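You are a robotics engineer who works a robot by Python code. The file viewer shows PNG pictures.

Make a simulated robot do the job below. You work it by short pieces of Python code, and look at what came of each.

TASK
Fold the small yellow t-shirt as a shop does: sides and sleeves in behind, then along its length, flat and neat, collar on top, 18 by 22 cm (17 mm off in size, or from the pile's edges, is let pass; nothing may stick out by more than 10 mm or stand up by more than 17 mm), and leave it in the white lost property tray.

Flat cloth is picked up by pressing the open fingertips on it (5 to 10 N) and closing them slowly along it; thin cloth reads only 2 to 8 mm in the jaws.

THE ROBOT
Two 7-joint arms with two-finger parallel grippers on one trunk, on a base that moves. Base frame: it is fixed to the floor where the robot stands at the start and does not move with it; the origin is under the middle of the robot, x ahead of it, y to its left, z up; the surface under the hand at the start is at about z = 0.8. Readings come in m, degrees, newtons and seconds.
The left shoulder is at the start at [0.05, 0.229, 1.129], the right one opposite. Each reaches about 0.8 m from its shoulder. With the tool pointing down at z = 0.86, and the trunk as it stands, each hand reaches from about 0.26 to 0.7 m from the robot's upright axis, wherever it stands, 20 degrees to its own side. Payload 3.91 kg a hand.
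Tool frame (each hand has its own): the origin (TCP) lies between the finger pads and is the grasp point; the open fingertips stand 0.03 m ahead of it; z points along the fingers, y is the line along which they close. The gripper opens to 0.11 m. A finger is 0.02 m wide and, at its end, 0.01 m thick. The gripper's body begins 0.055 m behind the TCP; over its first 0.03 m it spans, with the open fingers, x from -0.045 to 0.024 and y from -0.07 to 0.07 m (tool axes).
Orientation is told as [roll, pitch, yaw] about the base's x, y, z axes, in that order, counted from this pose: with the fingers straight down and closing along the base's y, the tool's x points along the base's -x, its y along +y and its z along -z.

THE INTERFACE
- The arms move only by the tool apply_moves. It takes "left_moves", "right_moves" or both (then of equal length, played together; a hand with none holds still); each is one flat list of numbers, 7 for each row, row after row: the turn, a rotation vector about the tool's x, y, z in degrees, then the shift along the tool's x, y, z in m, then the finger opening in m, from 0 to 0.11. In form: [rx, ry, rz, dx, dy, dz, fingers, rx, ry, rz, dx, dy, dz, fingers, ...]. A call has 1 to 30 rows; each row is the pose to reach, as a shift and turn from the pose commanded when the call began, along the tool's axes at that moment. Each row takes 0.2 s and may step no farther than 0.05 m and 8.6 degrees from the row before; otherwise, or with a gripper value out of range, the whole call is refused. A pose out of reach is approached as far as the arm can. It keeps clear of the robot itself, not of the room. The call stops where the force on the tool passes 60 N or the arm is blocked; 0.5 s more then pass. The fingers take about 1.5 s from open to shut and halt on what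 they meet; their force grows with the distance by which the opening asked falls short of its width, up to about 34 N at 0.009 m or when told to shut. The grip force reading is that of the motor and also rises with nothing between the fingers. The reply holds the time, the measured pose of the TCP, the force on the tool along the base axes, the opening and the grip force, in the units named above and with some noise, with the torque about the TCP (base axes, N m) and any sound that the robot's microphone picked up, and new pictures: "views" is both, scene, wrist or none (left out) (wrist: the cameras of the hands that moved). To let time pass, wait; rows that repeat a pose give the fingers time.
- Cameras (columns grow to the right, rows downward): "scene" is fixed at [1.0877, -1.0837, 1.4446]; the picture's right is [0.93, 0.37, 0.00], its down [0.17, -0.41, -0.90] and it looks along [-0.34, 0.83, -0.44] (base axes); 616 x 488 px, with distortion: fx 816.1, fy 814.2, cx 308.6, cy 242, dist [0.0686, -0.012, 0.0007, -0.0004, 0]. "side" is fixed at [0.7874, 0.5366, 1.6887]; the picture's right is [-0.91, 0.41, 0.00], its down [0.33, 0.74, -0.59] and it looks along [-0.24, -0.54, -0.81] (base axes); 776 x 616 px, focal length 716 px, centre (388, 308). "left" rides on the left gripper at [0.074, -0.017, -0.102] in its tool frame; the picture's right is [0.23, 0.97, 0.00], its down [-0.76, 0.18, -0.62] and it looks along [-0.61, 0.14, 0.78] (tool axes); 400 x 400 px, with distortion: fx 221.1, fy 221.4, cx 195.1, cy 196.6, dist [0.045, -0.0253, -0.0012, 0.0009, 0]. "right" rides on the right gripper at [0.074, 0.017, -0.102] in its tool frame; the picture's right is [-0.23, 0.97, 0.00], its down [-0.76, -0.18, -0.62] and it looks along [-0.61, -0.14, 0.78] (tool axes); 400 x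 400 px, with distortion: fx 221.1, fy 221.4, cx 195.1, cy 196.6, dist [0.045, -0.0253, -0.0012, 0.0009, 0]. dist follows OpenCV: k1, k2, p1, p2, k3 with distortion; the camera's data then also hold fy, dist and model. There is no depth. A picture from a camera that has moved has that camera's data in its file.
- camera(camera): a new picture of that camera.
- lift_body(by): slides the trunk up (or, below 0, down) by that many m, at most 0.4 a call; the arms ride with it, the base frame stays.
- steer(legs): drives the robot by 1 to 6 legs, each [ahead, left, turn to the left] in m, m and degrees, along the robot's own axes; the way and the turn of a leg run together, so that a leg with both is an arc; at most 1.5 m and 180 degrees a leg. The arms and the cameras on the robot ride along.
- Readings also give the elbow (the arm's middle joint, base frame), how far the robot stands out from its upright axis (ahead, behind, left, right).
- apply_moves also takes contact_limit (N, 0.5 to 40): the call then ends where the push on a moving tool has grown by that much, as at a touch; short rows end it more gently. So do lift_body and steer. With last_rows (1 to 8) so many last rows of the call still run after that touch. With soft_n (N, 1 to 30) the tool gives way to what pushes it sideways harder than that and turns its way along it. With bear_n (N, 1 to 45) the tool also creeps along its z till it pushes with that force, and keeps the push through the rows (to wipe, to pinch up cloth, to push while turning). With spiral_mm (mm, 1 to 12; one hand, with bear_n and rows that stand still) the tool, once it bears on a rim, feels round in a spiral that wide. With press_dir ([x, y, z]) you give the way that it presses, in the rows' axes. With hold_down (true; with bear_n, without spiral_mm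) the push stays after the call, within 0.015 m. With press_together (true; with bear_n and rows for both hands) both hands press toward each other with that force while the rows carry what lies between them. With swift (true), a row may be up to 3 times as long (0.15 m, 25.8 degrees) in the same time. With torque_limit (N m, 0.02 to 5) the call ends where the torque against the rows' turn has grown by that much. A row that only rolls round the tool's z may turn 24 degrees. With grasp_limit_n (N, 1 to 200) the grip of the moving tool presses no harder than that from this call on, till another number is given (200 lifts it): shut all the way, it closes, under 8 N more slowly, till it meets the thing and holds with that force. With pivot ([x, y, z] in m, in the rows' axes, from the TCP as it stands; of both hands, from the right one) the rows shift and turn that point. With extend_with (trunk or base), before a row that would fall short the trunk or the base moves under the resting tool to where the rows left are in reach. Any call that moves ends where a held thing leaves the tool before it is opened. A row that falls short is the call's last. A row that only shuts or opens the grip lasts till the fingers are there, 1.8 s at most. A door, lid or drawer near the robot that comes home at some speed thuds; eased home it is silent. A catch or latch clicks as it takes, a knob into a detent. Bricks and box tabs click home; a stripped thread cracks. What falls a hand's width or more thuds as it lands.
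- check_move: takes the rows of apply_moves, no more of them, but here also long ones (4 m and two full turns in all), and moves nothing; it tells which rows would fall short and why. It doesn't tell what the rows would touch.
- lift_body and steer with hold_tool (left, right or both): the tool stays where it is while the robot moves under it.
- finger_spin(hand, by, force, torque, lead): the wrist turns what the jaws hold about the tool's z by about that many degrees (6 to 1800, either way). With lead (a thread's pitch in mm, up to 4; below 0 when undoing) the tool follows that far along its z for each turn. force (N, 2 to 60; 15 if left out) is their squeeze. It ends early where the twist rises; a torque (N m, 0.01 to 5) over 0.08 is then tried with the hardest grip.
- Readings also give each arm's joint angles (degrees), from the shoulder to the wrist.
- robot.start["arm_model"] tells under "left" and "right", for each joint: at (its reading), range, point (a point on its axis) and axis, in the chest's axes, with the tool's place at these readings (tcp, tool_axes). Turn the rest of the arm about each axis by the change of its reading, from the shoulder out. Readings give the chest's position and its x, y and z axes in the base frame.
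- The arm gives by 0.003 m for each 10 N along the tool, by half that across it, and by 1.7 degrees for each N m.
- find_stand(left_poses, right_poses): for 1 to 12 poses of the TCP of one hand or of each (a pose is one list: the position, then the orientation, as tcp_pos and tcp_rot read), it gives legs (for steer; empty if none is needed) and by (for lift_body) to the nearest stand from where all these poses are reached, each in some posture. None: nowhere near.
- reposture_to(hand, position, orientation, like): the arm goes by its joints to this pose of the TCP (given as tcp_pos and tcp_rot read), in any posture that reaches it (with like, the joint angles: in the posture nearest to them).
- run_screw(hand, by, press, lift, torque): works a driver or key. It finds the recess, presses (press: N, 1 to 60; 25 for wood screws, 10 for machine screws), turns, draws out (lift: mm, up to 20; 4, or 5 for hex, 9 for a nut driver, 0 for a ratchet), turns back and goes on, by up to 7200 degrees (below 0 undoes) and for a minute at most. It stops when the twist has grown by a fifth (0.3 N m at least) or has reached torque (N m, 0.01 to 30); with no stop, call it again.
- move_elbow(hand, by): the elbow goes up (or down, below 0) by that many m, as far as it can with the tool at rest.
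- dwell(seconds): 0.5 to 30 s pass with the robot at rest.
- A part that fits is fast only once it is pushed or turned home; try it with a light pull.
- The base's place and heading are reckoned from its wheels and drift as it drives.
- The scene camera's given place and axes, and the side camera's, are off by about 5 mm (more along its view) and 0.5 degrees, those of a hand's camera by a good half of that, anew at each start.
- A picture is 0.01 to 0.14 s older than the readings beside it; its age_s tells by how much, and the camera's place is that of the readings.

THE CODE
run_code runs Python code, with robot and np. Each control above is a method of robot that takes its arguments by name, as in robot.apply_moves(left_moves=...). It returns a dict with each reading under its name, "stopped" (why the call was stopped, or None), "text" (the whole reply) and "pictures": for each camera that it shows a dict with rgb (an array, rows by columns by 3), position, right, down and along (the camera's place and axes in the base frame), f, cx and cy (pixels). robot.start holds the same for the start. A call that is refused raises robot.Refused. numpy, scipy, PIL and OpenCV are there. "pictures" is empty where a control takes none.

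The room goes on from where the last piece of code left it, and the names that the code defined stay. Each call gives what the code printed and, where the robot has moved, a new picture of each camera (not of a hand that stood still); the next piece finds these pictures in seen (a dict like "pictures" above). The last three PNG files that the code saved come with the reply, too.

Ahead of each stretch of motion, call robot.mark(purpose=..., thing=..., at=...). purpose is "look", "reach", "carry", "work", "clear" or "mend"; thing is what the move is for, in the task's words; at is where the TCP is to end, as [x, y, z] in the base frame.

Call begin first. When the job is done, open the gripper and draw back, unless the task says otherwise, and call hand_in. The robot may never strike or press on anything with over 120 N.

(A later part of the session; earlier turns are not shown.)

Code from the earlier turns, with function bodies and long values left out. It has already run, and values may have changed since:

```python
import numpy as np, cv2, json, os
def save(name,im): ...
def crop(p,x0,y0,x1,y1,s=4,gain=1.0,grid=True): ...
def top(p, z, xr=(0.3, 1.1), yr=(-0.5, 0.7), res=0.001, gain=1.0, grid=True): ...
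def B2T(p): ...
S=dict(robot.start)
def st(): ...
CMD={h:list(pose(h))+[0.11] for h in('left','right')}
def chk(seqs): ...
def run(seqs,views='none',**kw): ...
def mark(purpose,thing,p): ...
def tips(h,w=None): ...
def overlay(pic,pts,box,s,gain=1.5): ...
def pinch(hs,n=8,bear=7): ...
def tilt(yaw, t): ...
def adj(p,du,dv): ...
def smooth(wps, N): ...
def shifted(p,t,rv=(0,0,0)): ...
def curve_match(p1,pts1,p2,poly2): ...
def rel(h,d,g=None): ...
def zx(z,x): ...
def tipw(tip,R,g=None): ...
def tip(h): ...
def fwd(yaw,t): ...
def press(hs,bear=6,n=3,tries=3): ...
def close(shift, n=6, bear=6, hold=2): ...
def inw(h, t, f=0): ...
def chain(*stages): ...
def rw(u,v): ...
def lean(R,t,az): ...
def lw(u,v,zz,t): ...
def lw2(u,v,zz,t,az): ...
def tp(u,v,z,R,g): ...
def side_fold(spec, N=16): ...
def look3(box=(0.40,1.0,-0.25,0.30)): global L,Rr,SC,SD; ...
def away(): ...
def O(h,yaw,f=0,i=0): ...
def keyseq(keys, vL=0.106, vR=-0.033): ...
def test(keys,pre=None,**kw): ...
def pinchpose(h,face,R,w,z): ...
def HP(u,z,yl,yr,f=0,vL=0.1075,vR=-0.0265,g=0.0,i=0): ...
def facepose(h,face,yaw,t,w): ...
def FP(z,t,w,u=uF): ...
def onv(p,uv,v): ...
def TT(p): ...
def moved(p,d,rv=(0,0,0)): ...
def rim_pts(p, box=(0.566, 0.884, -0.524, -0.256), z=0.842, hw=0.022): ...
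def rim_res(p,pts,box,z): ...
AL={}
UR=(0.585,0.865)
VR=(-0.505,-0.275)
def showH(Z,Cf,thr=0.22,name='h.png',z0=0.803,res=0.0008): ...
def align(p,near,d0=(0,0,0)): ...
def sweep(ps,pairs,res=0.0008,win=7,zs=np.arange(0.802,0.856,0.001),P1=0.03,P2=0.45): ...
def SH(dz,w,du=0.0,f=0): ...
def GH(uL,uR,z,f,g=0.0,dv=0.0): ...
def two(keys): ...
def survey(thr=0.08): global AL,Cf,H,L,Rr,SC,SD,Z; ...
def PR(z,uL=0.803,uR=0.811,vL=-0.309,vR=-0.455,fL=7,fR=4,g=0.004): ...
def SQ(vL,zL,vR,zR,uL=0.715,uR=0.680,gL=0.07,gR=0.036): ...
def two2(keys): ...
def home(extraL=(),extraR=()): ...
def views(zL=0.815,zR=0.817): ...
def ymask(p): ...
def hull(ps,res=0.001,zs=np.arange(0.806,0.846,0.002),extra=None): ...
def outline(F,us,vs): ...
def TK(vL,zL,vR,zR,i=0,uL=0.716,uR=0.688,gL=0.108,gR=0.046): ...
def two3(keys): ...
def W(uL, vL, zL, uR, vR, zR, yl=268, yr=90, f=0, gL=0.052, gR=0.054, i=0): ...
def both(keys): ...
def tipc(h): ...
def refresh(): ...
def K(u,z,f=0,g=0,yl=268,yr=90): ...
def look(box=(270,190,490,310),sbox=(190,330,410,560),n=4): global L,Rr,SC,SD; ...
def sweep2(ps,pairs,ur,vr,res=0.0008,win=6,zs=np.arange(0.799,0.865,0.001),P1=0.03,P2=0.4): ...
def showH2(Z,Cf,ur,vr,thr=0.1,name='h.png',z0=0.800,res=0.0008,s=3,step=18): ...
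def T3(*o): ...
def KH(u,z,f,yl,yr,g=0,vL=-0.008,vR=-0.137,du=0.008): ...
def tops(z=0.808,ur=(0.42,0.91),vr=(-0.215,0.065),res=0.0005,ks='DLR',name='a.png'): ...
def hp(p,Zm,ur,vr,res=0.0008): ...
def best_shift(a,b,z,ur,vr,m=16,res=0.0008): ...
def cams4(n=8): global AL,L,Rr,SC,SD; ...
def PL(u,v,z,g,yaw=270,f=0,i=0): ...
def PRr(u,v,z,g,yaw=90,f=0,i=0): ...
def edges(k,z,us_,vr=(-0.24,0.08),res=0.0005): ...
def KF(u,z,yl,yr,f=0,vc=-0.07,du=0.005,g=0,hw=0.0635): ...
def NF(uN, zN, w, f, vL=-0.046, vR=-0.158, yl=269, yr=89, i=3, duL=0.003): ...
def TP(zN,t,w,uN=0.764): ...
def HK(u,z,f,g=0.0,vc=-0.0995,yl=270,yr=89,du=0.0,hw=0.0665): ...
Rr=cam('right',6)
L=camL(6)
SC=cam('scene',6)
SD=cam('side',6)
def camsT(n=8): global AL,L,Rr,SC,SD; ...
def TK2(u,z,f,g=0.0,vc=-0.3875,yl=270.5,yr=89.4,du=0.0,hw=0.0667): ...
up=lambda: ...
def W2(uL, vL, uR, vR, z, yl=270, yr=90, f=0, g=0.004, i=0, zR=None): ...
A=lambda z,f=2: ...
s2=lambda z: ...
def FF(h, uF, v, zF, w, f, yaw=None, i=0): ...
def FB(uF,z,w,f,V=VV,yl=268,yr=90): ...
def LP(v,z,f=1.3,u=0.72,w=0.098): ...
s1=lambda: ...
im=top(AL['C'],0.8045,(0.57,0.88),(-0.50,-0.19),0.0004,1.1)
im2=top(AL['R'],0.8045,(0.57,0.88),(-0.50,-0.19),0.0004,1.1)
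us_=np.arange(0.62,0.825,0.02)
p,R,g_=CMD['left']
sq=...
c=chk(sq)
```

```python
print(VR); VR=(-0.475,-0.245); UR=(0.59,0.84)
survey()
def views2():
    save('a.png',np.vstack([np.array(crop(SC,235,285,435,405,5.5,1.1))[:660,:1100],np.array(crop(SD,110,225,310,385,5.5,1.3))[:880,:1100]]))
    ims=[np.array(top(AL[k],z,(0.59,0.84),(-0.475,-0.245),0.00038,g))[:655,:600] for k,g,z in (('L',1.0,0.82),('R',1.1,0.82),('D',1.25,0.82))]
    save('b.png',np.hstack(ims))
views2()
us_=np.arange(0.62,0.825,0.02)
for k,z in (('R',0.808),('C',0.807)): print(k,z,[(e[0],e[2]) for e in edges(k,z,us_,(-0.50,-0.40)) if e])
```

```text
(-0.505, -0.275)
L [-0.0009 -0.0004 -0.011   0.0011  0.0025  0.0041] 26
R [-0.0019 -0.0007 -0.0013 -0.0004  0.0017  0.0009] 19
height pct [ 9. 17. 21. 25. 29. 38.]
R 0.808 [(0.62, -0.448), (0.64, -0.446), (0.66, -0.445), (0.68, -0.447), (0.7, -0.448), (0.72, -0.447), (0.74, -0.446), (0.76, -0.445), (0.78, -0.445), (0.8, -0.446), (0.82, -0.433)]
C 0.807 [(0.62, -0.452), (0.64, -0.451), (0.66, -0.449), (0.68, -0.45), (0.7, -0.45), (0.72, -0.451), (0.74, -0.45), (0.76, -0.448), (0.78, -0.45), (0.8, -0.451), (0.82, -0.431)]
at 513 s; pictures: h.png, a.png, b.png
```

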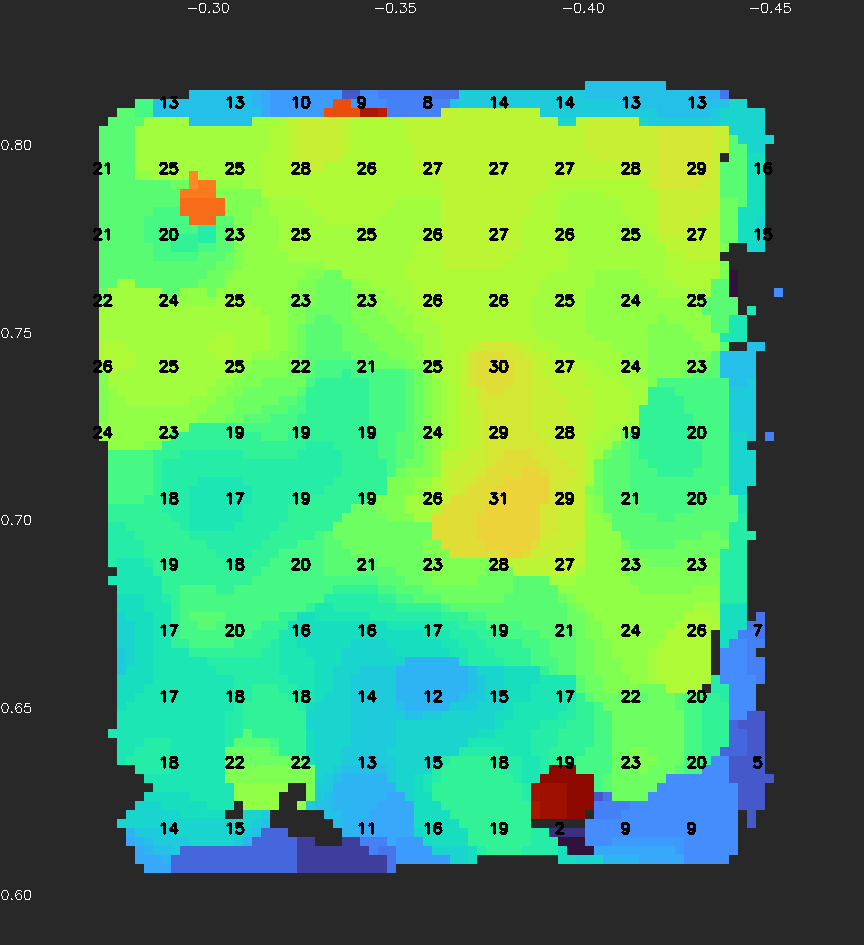

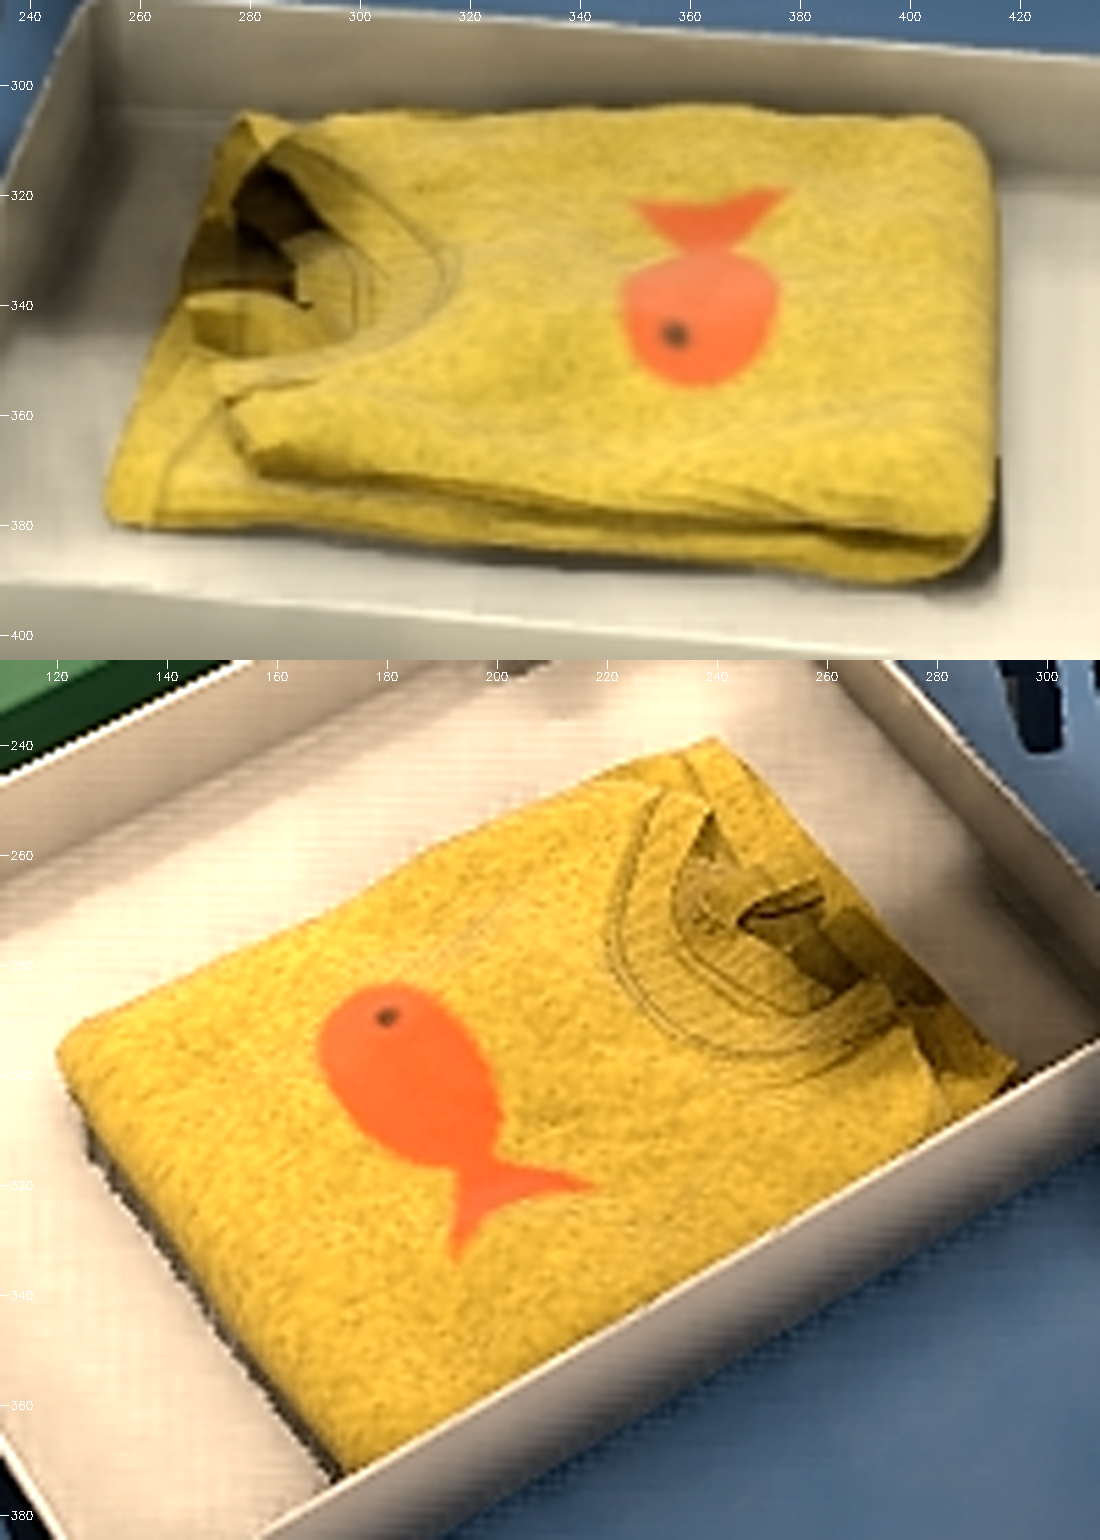

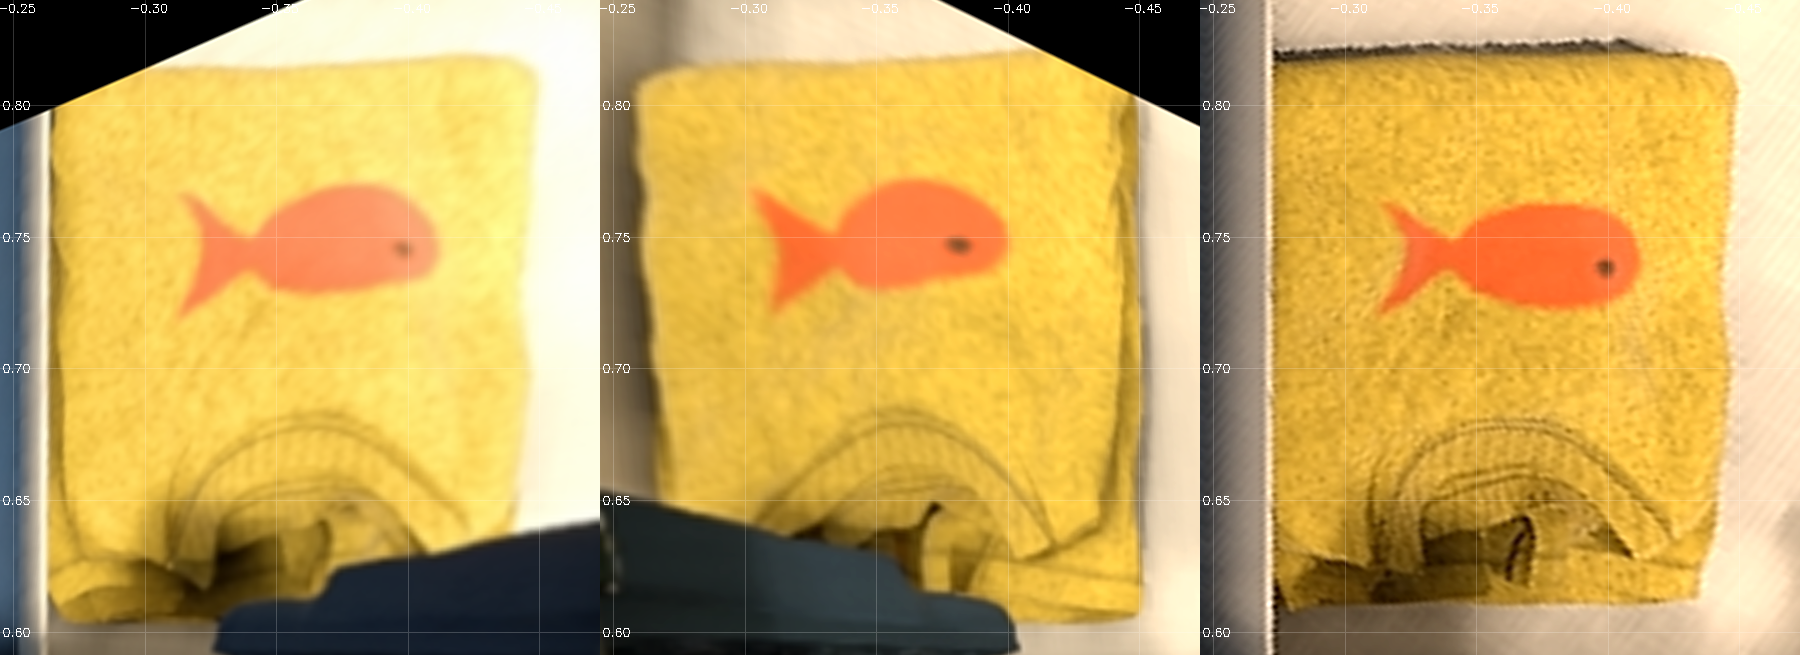

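```python
def DB(vL,vR,z,uL=0.817,uR=0.822,fL=8,fR=5,g=0.004): return PL(uL,vL,z+0.002,g,270,fL),PRr(uR,vR,z,g,90,fR)
lanes=[(-0.279,-0.386),(-0.301,-0.407),(-0.323,-0.428)]
first=lambda: smooth(both([(tp(0.68,-0.278,0.925,O('left',260,5),0.005),tp(0.68,-0.425,0.918,O('right',98,4),0.005)),DB(*lanes[0],0.875,0.80,0.805),DB(*lanes[0],0.845),DB(*lanes[0],0.815)]),16)
hop=lambda a,b: smooth(both([DB(*a,0.838),DB((a[0]+b[0])/2,(a[1]+b[1])/2,0.846),DB(*b,0.838),DB(*b,0.815)]),9)
c=chk(chain(first,lambda:hop(lanes[0],lanes[1]),lambda:hop(lanes[1],lanes[2]),lambda:both([DB(*lanes[2],0.808)]))); print(c[:700]); assert 'every row' in c
def dab(N=12):
    run({h:[tuple(CMD[h])]*4 for h in CMD},bear_n=N)
    print({h:(tipc(h).round(4),B2T(S[h+'_force']).round(1)) for h in CMD})
mark('work','fold of the yellow t-shirt, press it flat',DB(*lanes[0],0.812)[1][0])
run(first()); dab()
camsT(6)
save('a.png',crop(SC,250,270,460,410,5,1.15))
save('b.png',np.hstack([crop(L,80,50,320,240,3.6,1.0),crop(Rr,70,50,310,240,3.6,1.1)]))
```

```text
left hand would fall short: row 26, 27, 28, 29, 30 (row 26: the arm is stretched; short by 0.008 m and 0.0 degrees; no clear posture reaches the last pose from here; it does with the base 0.1 m ahead and 0.0 to the left; it does with the tool turned by [7.0, -29.0, 0.0] degrees about the base axes; with extend_with the robot looks for a place from which the rows are in reach)
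right hand would fall short: row 10, 11, 12, 13, 14, 15, 16, 17, 18, 19, 20, 21, 22, 23, 24, 25, 26, 27, 28, 29, 30 (row 10: the arm is stretched; short by 0.008 m and 0.0 degrees; the last pose is in reach with the trunk moved by -0.1 m; with extend_with the robot looks for a place from which the rows are in reach)
Traceback (most recent call last):
  File "code207", line 5, in <module>
    c=chk(chain(first,lambda:hop(lanes[0],lanes[1]),lambda:hop(lanes[1],lanes[2]),lambda:both([DB(*lanes[2],0.808)]))); print(c[:700]); assert 'every row' in c
                                                                                                                                               ^^^^^^^^^^^^^^^^
AssertionError
at 513 s; pictures: scene, side
```

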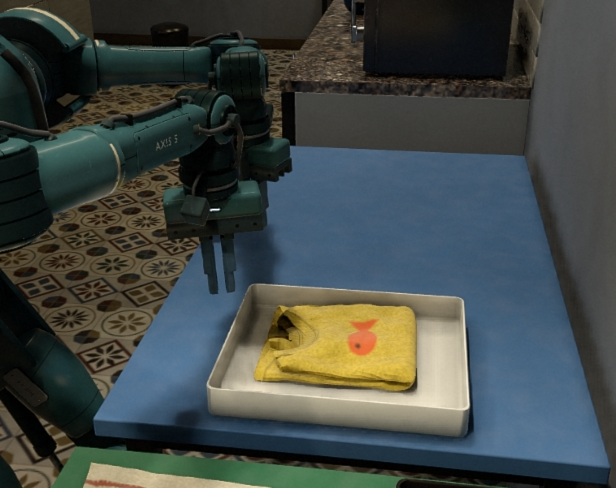

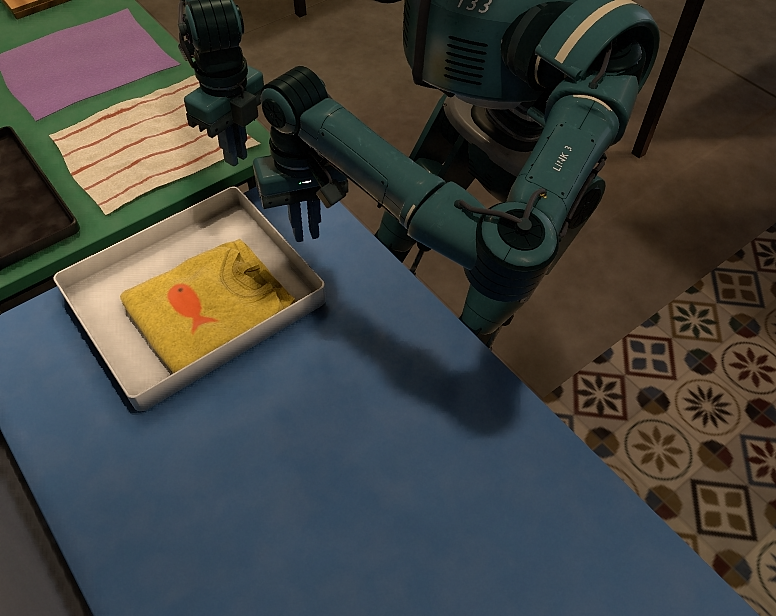

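```python
def DB(vL,vR,z,uL=0.818,uR=0.823,fL=11,fR=10,g=0.004): return PL(uL,vL,z+0.002,g,270,fL),PRr(uR,vR,z,g,90,fR)
full=lambda: chain(first,lambda:hop(lanes[0],lanes[1]),lambda:hop(lanes[1],lanes[2]),lambda:both([DB(*lanes[2],0.808)]))
c=chk(full()); print(c[:900]); assert 'every row' in c
def dab(N=12):
    run({h:[tuple(CMD[h])]*4 for h in CMD},bear_n=N)
    print({h:(tipc(h).round(4),B2T(S[h+'_force']).round(1)) for h in CMD})
mark('work','fold of the yellow t-shirt, press it flat',DB(*lanes[0],0.812)[1][0])
run(first()); dab()
camsT(6)
save('a.png',crop(SC,250,270,460,410,5,1.15))
save('b.png',np.hstack([crop(L,80,50,320,240,3.6,1.0),crop(Rr,70,50,310,240,3.6,1.1)]))
```

```text
right hand would fall short: row 13, 14 (row 13: the arm is stretched; short by 0.009 m and 0.0 degrees; another posture of the arm reaches the last pose; with extend_with the robot looks for a place from which the rows are in reach)
Traceback (most recent call last):
  File "code208", line 3, in <module>
    c=chk(full()); print(c[:900]); assert 'every row' in c
                                          ^^^^^^^^^^^^^^^^
AssertionError
at 513 s; pictures: scene, side
```

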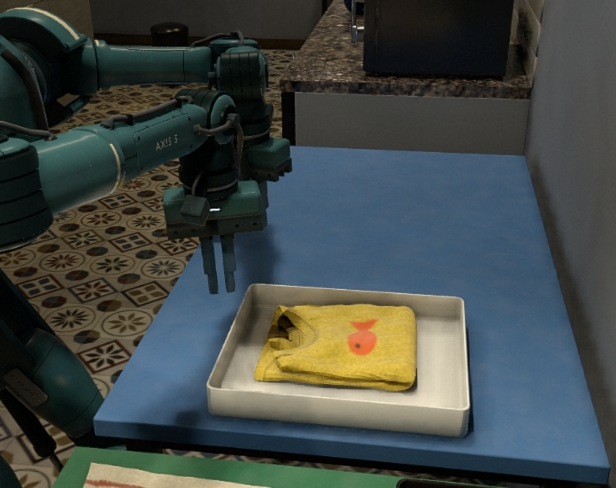

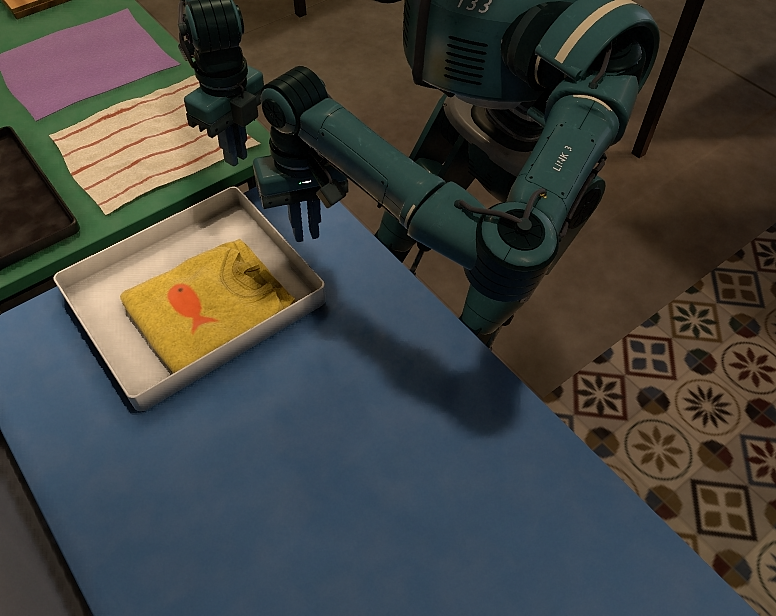

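```python
def DB(vL,vR,z,uL=0.818,uR=0.822,fL=11,fR=13,g=0.004): return PL(uL,vL,z+0.002,g,270,fL),PRr(uR,vR,z,g,90,fR)
first=lambda: smooth(both([(tp(0.68,-0.278,0.925,O('left',260,6),0.005),tp(0.68,-0.425,0.918,O('right',98,7),0.005)),DB(*lanes[0],0.875,0.80,0.805),DB(*lanes[0],0.845),DB(*lanes[0],0.816)]),16)
c=chk(full()); print(c[:900]); assert 'every row' in c
def dab(N=12):
    run({h:[tuple(CMD[h])]*4 for h in CMD},bear_n=N)
    print({h:(tipc(h).round(4),B2T(S[h+'_force']).round(1)) for h in CMD})
mark('work','fold of the yellow t-shirt, press it flat',DB(*lanes[0],0.812)[1][0])
run(first()); dab()
camsT(6)
save('a.png',crop(SC,250,270,460,410,5,1.15))
save('b.png',np.hstack([crop(L,80,50,320,240,3.6,1.0),crop(Rr,70,50,310,240,3.6,1.1)]))
```

```text
every row is in reach
{'left': (array([ 0.8193, -0.281 ,  0.8194]), array([-0.8, -0.1,  9. ])), 'right': (array([ 0.8222, -0.386 ,  0.8117]), array([-1.4,  0.3, 11.1]))}
at 518 s; pictures: scene, right, left, side, a.png, b.png
```

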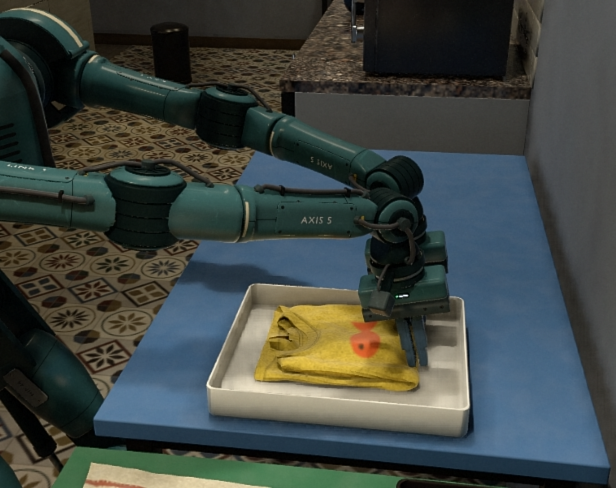

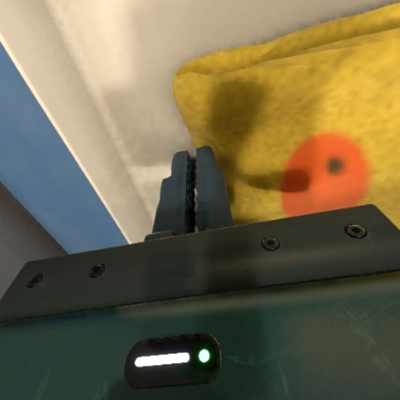

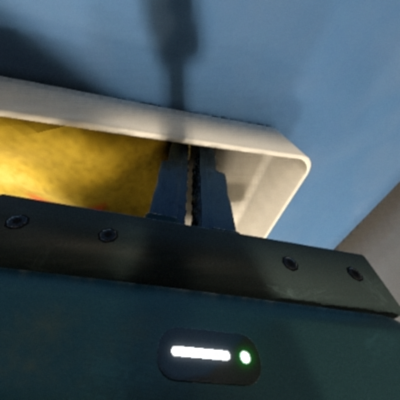

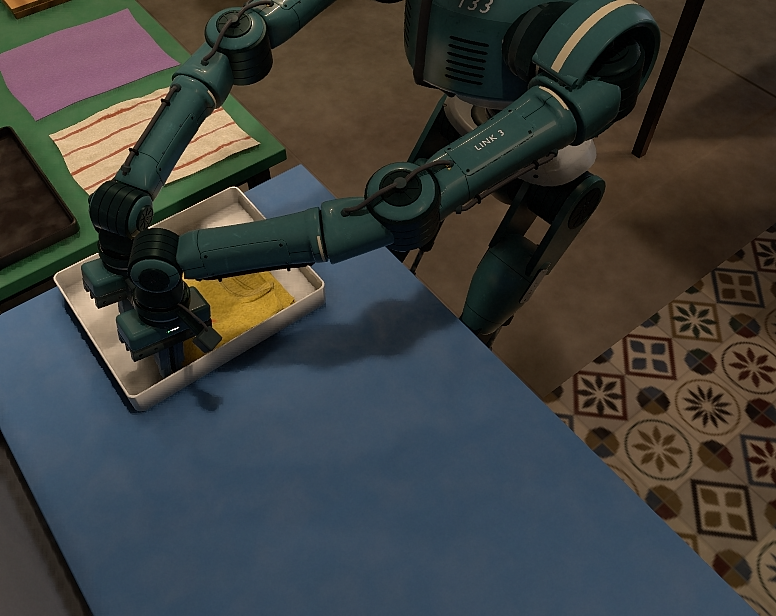

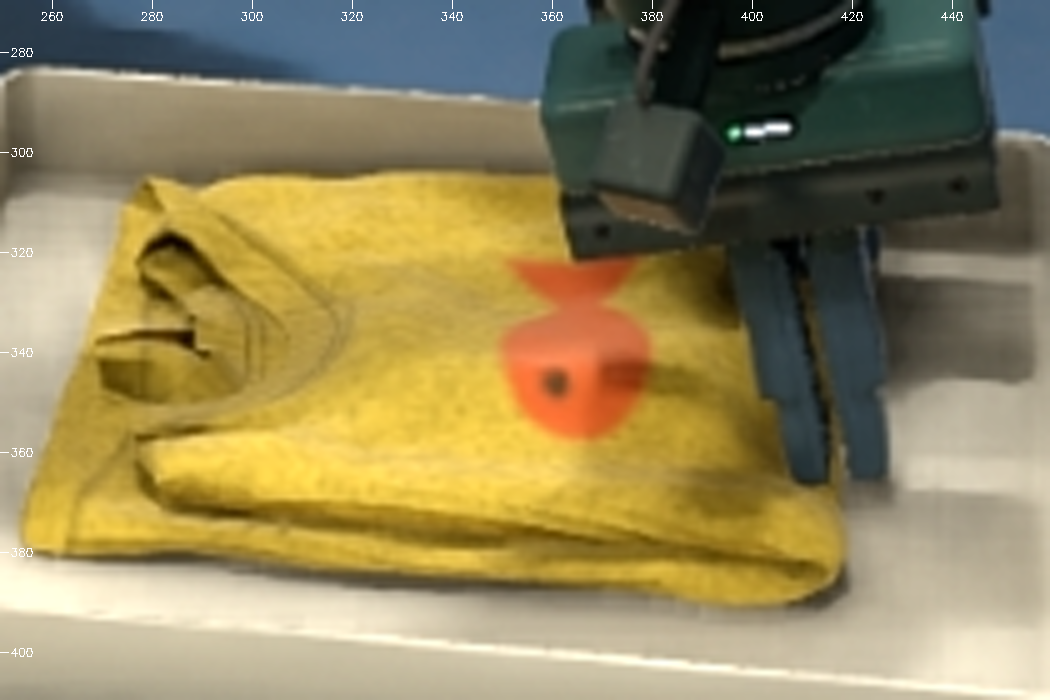

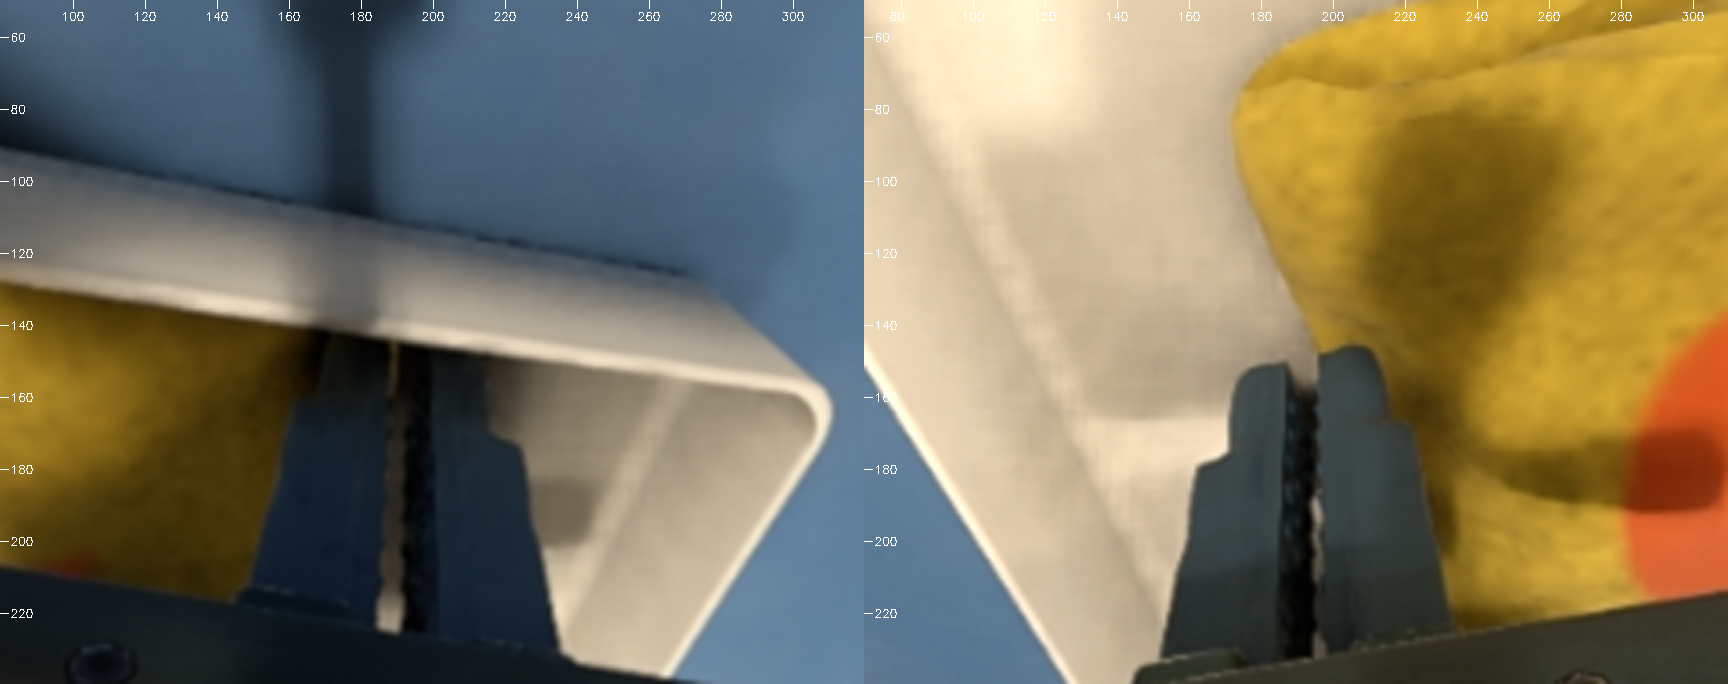

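```python
def NN(h,uN,v,zN,w,f):
    a=np.radians(f); return tp(uN+w/2*np.cos(a),v,zN+w/2*np.sin(a),O(h,270 if h=='left' else 90,f),w)
V2={'left':-0.298,'right':-0.408}
def NB(uN,z,w,f,V=V2): return NN('left',uN,V['left'],z+0.0075,w,f),NN('right',uN,V['right'],z,w,f)
prof=[(0.032,2.5),(0.041,1.8),(0.051,1.2),(0.061,0.6),(0.071,0.2),(0.081,-0.2),(0.091,-0.5),(0.100,-0.8),(0.108,-1.0)]
s1=lambda: smooth(both([DB(*lanes[0],0.845),NB(0.765,0.858,0.014,7,{'left':-0.29,'right':-0.398}),NB(0.715,0.846,0.024,3),NB(0.713,0.817,0.024,3)]),13)
c=chk(chain(s1,lambda:both([NB(0.713,0.812,w,f) for w,f in prof+[(0.108,-3)]]))); print(c[:700]); assert 'every row' in c
mark('work','fold of the yellow t-shirt, iron it flat',NB(0.713,0.812,0.108,-1)[1][0])
run(s1()); press(['left','right'],6,3)
zN={h:tipc(h)[2]-0.012*np.sin(np.radians(3)) for h in CMD}; print(zN)
run({h:[NN(h,0.713,V2[h],zN[h],w,f) for w,f in prof] for h in CMD},bear_n=6); st()
print({h:B2T(S[h+'_torque']).round(3) for h in CMD})
camsT(6)
save('a.png',crop(SC,250,270,460,410,5,1.15))
save('b.png',np.hstack([crop(L,160,80,400,240,3.6,1.1),crop(Rr,0,60,240,220,3.6,1.1)]))
tops(0.812,(0.59,0.85),(-0.475,-0.245),0.00042,'DLR','c.png')
```

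```text
every row is in reach
off left [ 0.0012  0.0007 -0.0045] 0.3
off right [-0.0003 -0.0004 -0.0043] 0.3
press {'left': (np.float64(0.85), array([-0.1, -0.4,  5.3])), 'right': (np.float64(0.8425), array([-0.6, -0.4,  4.9]))}
{'left': np.float64(0.8194105703457619), 'right': np.float64(0.8119131281124288)}
t 524.3 stopped None
left T [ 0.7661 -0.2995  0.849 ] rpy [ -0.6  -0.1 -89.9] w 0.1069 gf 0.1 F [-3.5 -1.2  7.1] q [78.0, -1.0, -82.1, 34.5, -103.0, 85.2, 125.6] el [ 0.52 -0.14  1.07]
right T [ 0.7673 -0.4077  0.8406] rpy [ 1.  -0.1 89.9] w 0.1076 gf 0.1 F [-0.6  0.9  5.1] q [81.6, 0.5, -96.5, 34.4, 91.3, -80.2, -55.9] el [ 0.52 -0.56  1.09]
chest [ 0.16  -0.344  1.133] [0.2388, -0.2968, 13.5]
{'left': array([ 0.03 , -0.172, -0.07 ]), 'right': array([ 0.017, -0.014, -0.04 ])}
at 525 s; pictures: scene, right, left, side, a.png, b.png, c.png
```

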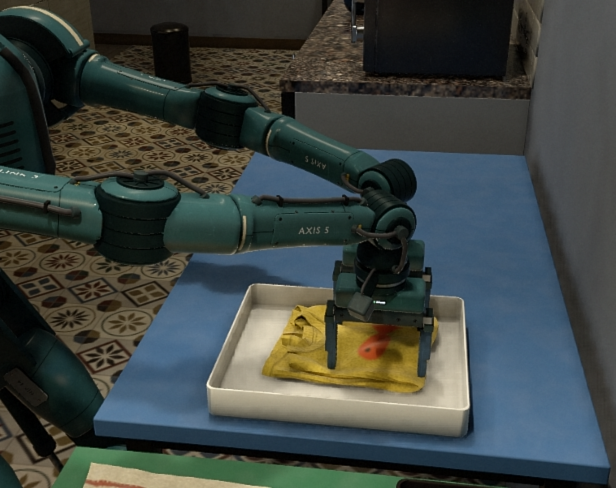

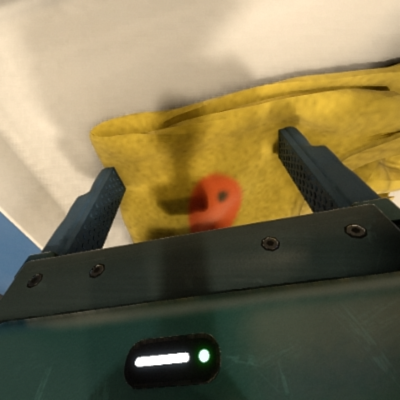

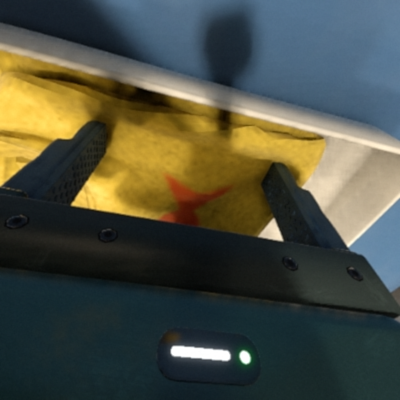

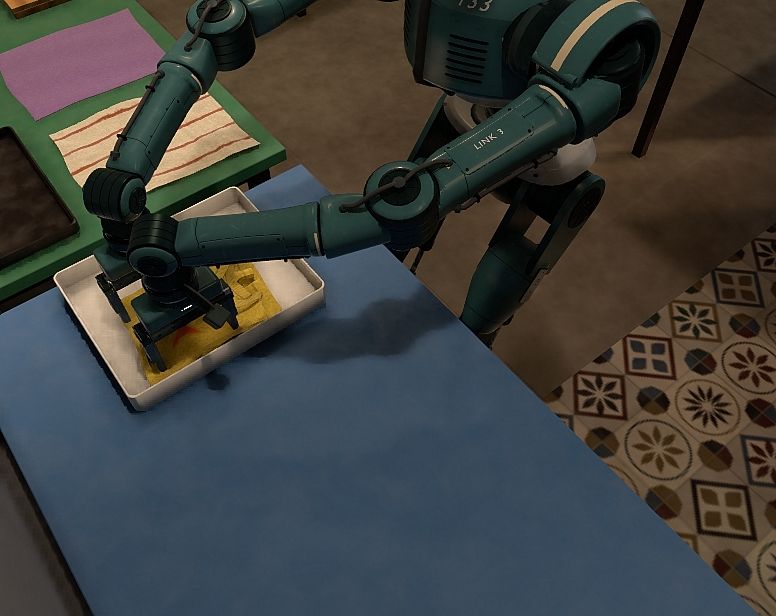

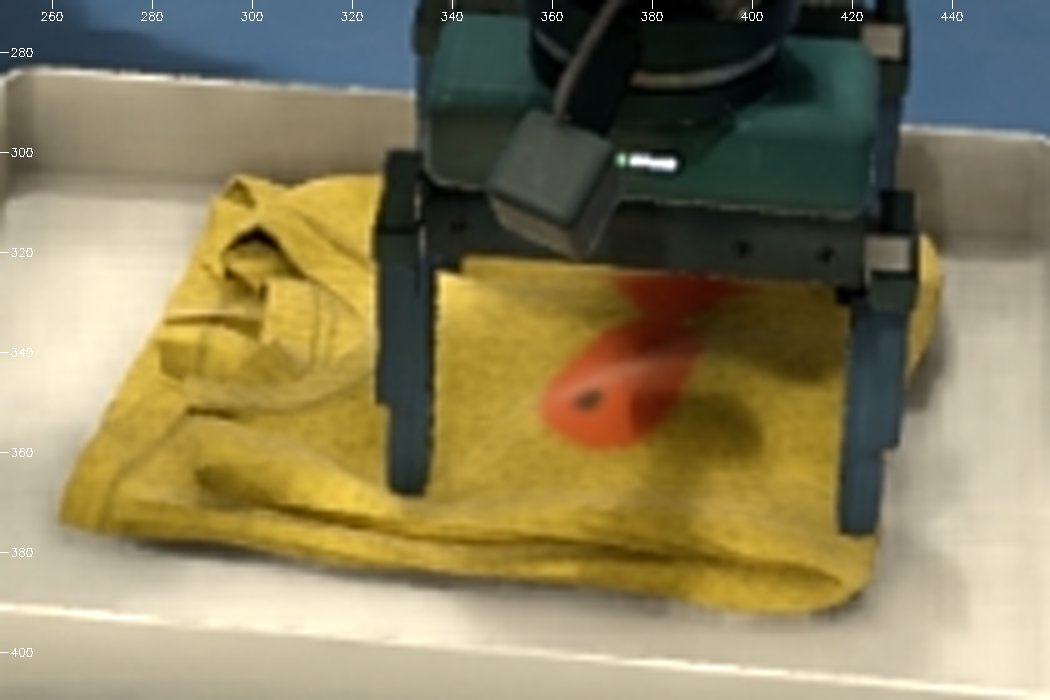

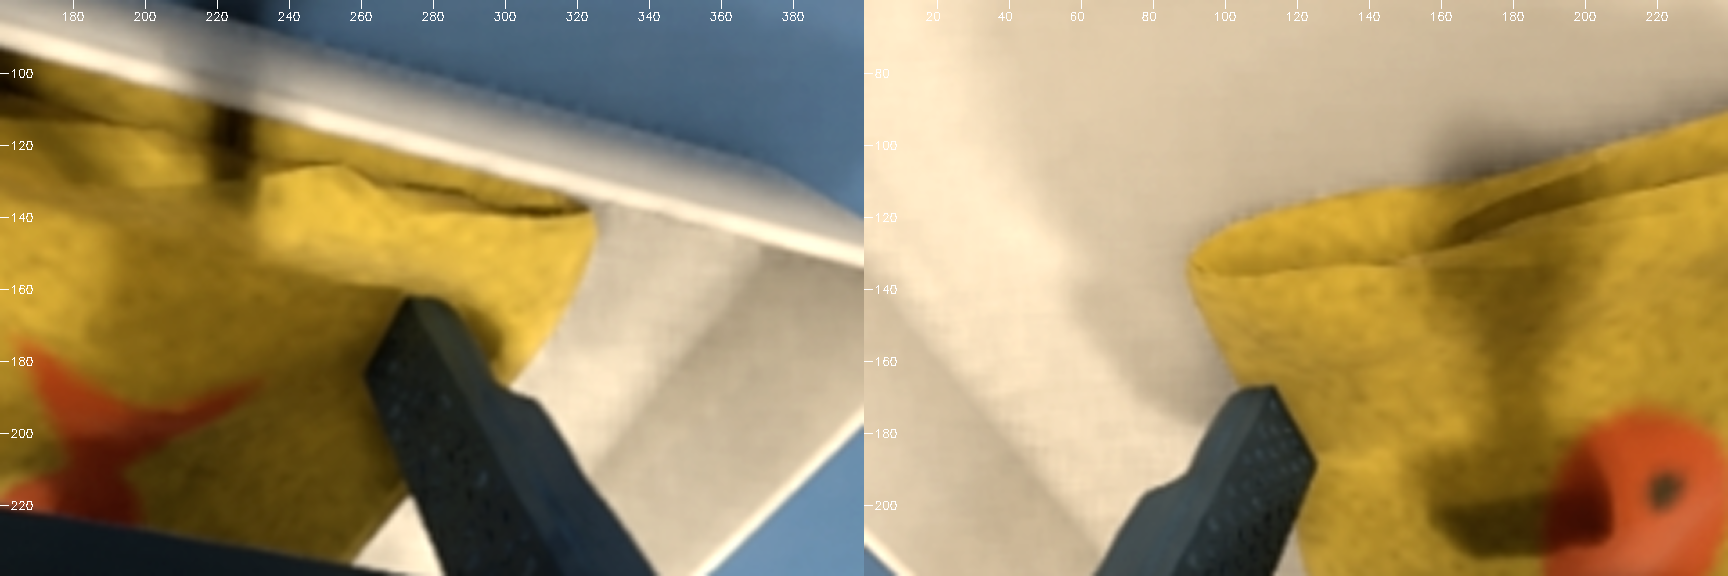

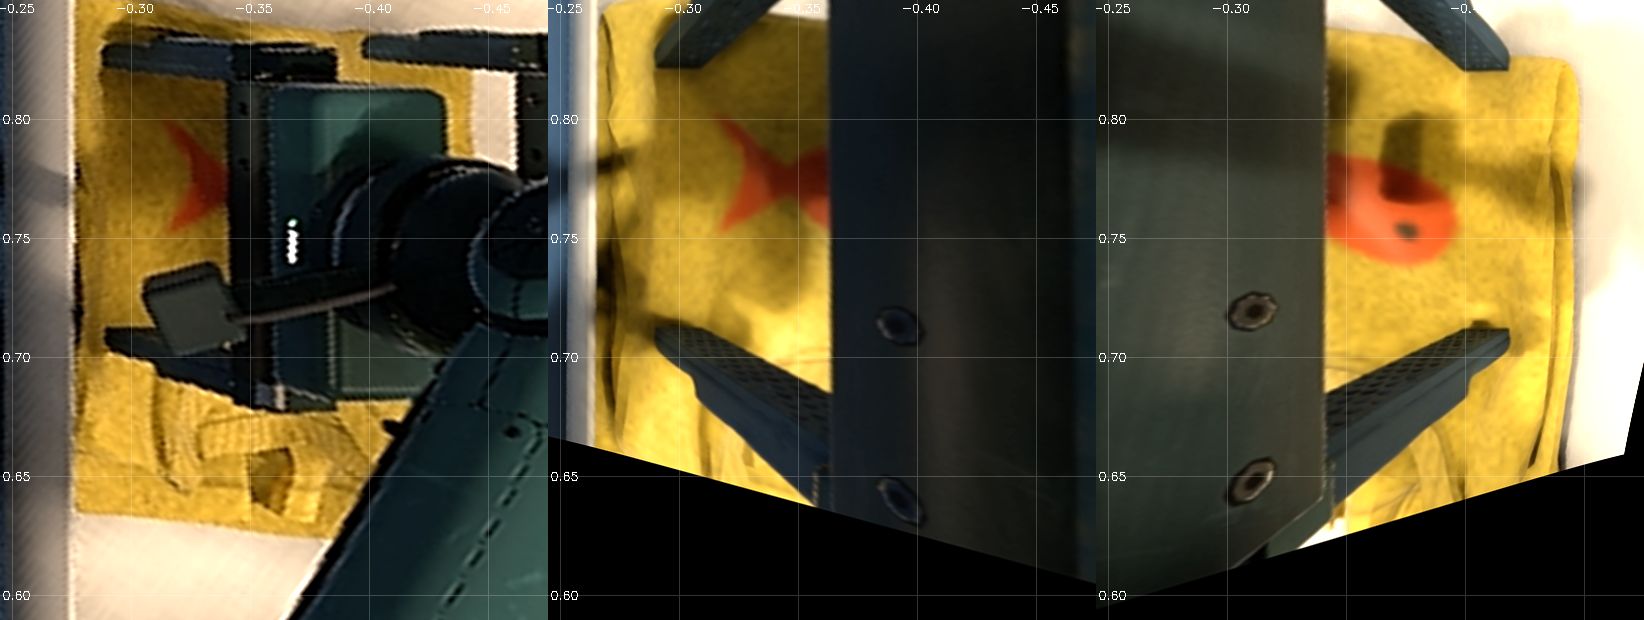

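```python
pL,RL0,gL=CMD['left']; pR,RR0,gR=CMD['right']
sq=smooth({'left':[(pL+[-0.019,0.001,0],O('left',270,-0.3),gL)],'right':[(pR,O('right',90,-1.6),gR)]},7)
c=chk(sq); print(c[:400]); assert 'every row' in c
mark('mend','folded yellow t-shirt, slide its left side back square',sq['left'][-1][0])
run(sq,bear_n=6); st(); print({h:B2T(S[h+'_torque']).round(3) for h in CMD})
camsT(6)
save('a.png',crop(SC,240,270,450,410,5,1.15))
tops(0.812,(0.59,0.85),(-0.475,-0.245),0.00042,'DLR','c.png')
```

```text
every row is in reach
t 526.9 stopped None
left T [ 0.7491 -0.2979  0.8492] rpy [ -0.2  -0.1 -89.7] w 0.1076 gf 0.1 F [ 1.5 -1.   5.1] q [77.1, 4.4, -82.5, 46.4, -103.6, 85.9, 132.2] el [ 0.52 -0.11  1.07]
right T [ 0.7685 -0.4078  0.8405] rpy [ 1.6 -0.1 90.3] w 0.1076 gf 0.1 F [-1.3  0.5  6.4] q [81.4, -0.5, -96.2, 32.2, 91.6, -80.9, -57.5] el [ 0.52 -0.55  1.08]
chest [ 0.16  -0.344  1.133] [0.2388, -0.2968, 13.5]
{'left': array([ 0.028, -0.223, -0.01 ]), 'right': array([ 0.01 , -0.126, -0.03 ])}
at 532 s; pictures: scene, left, side, a.png, c.png
```

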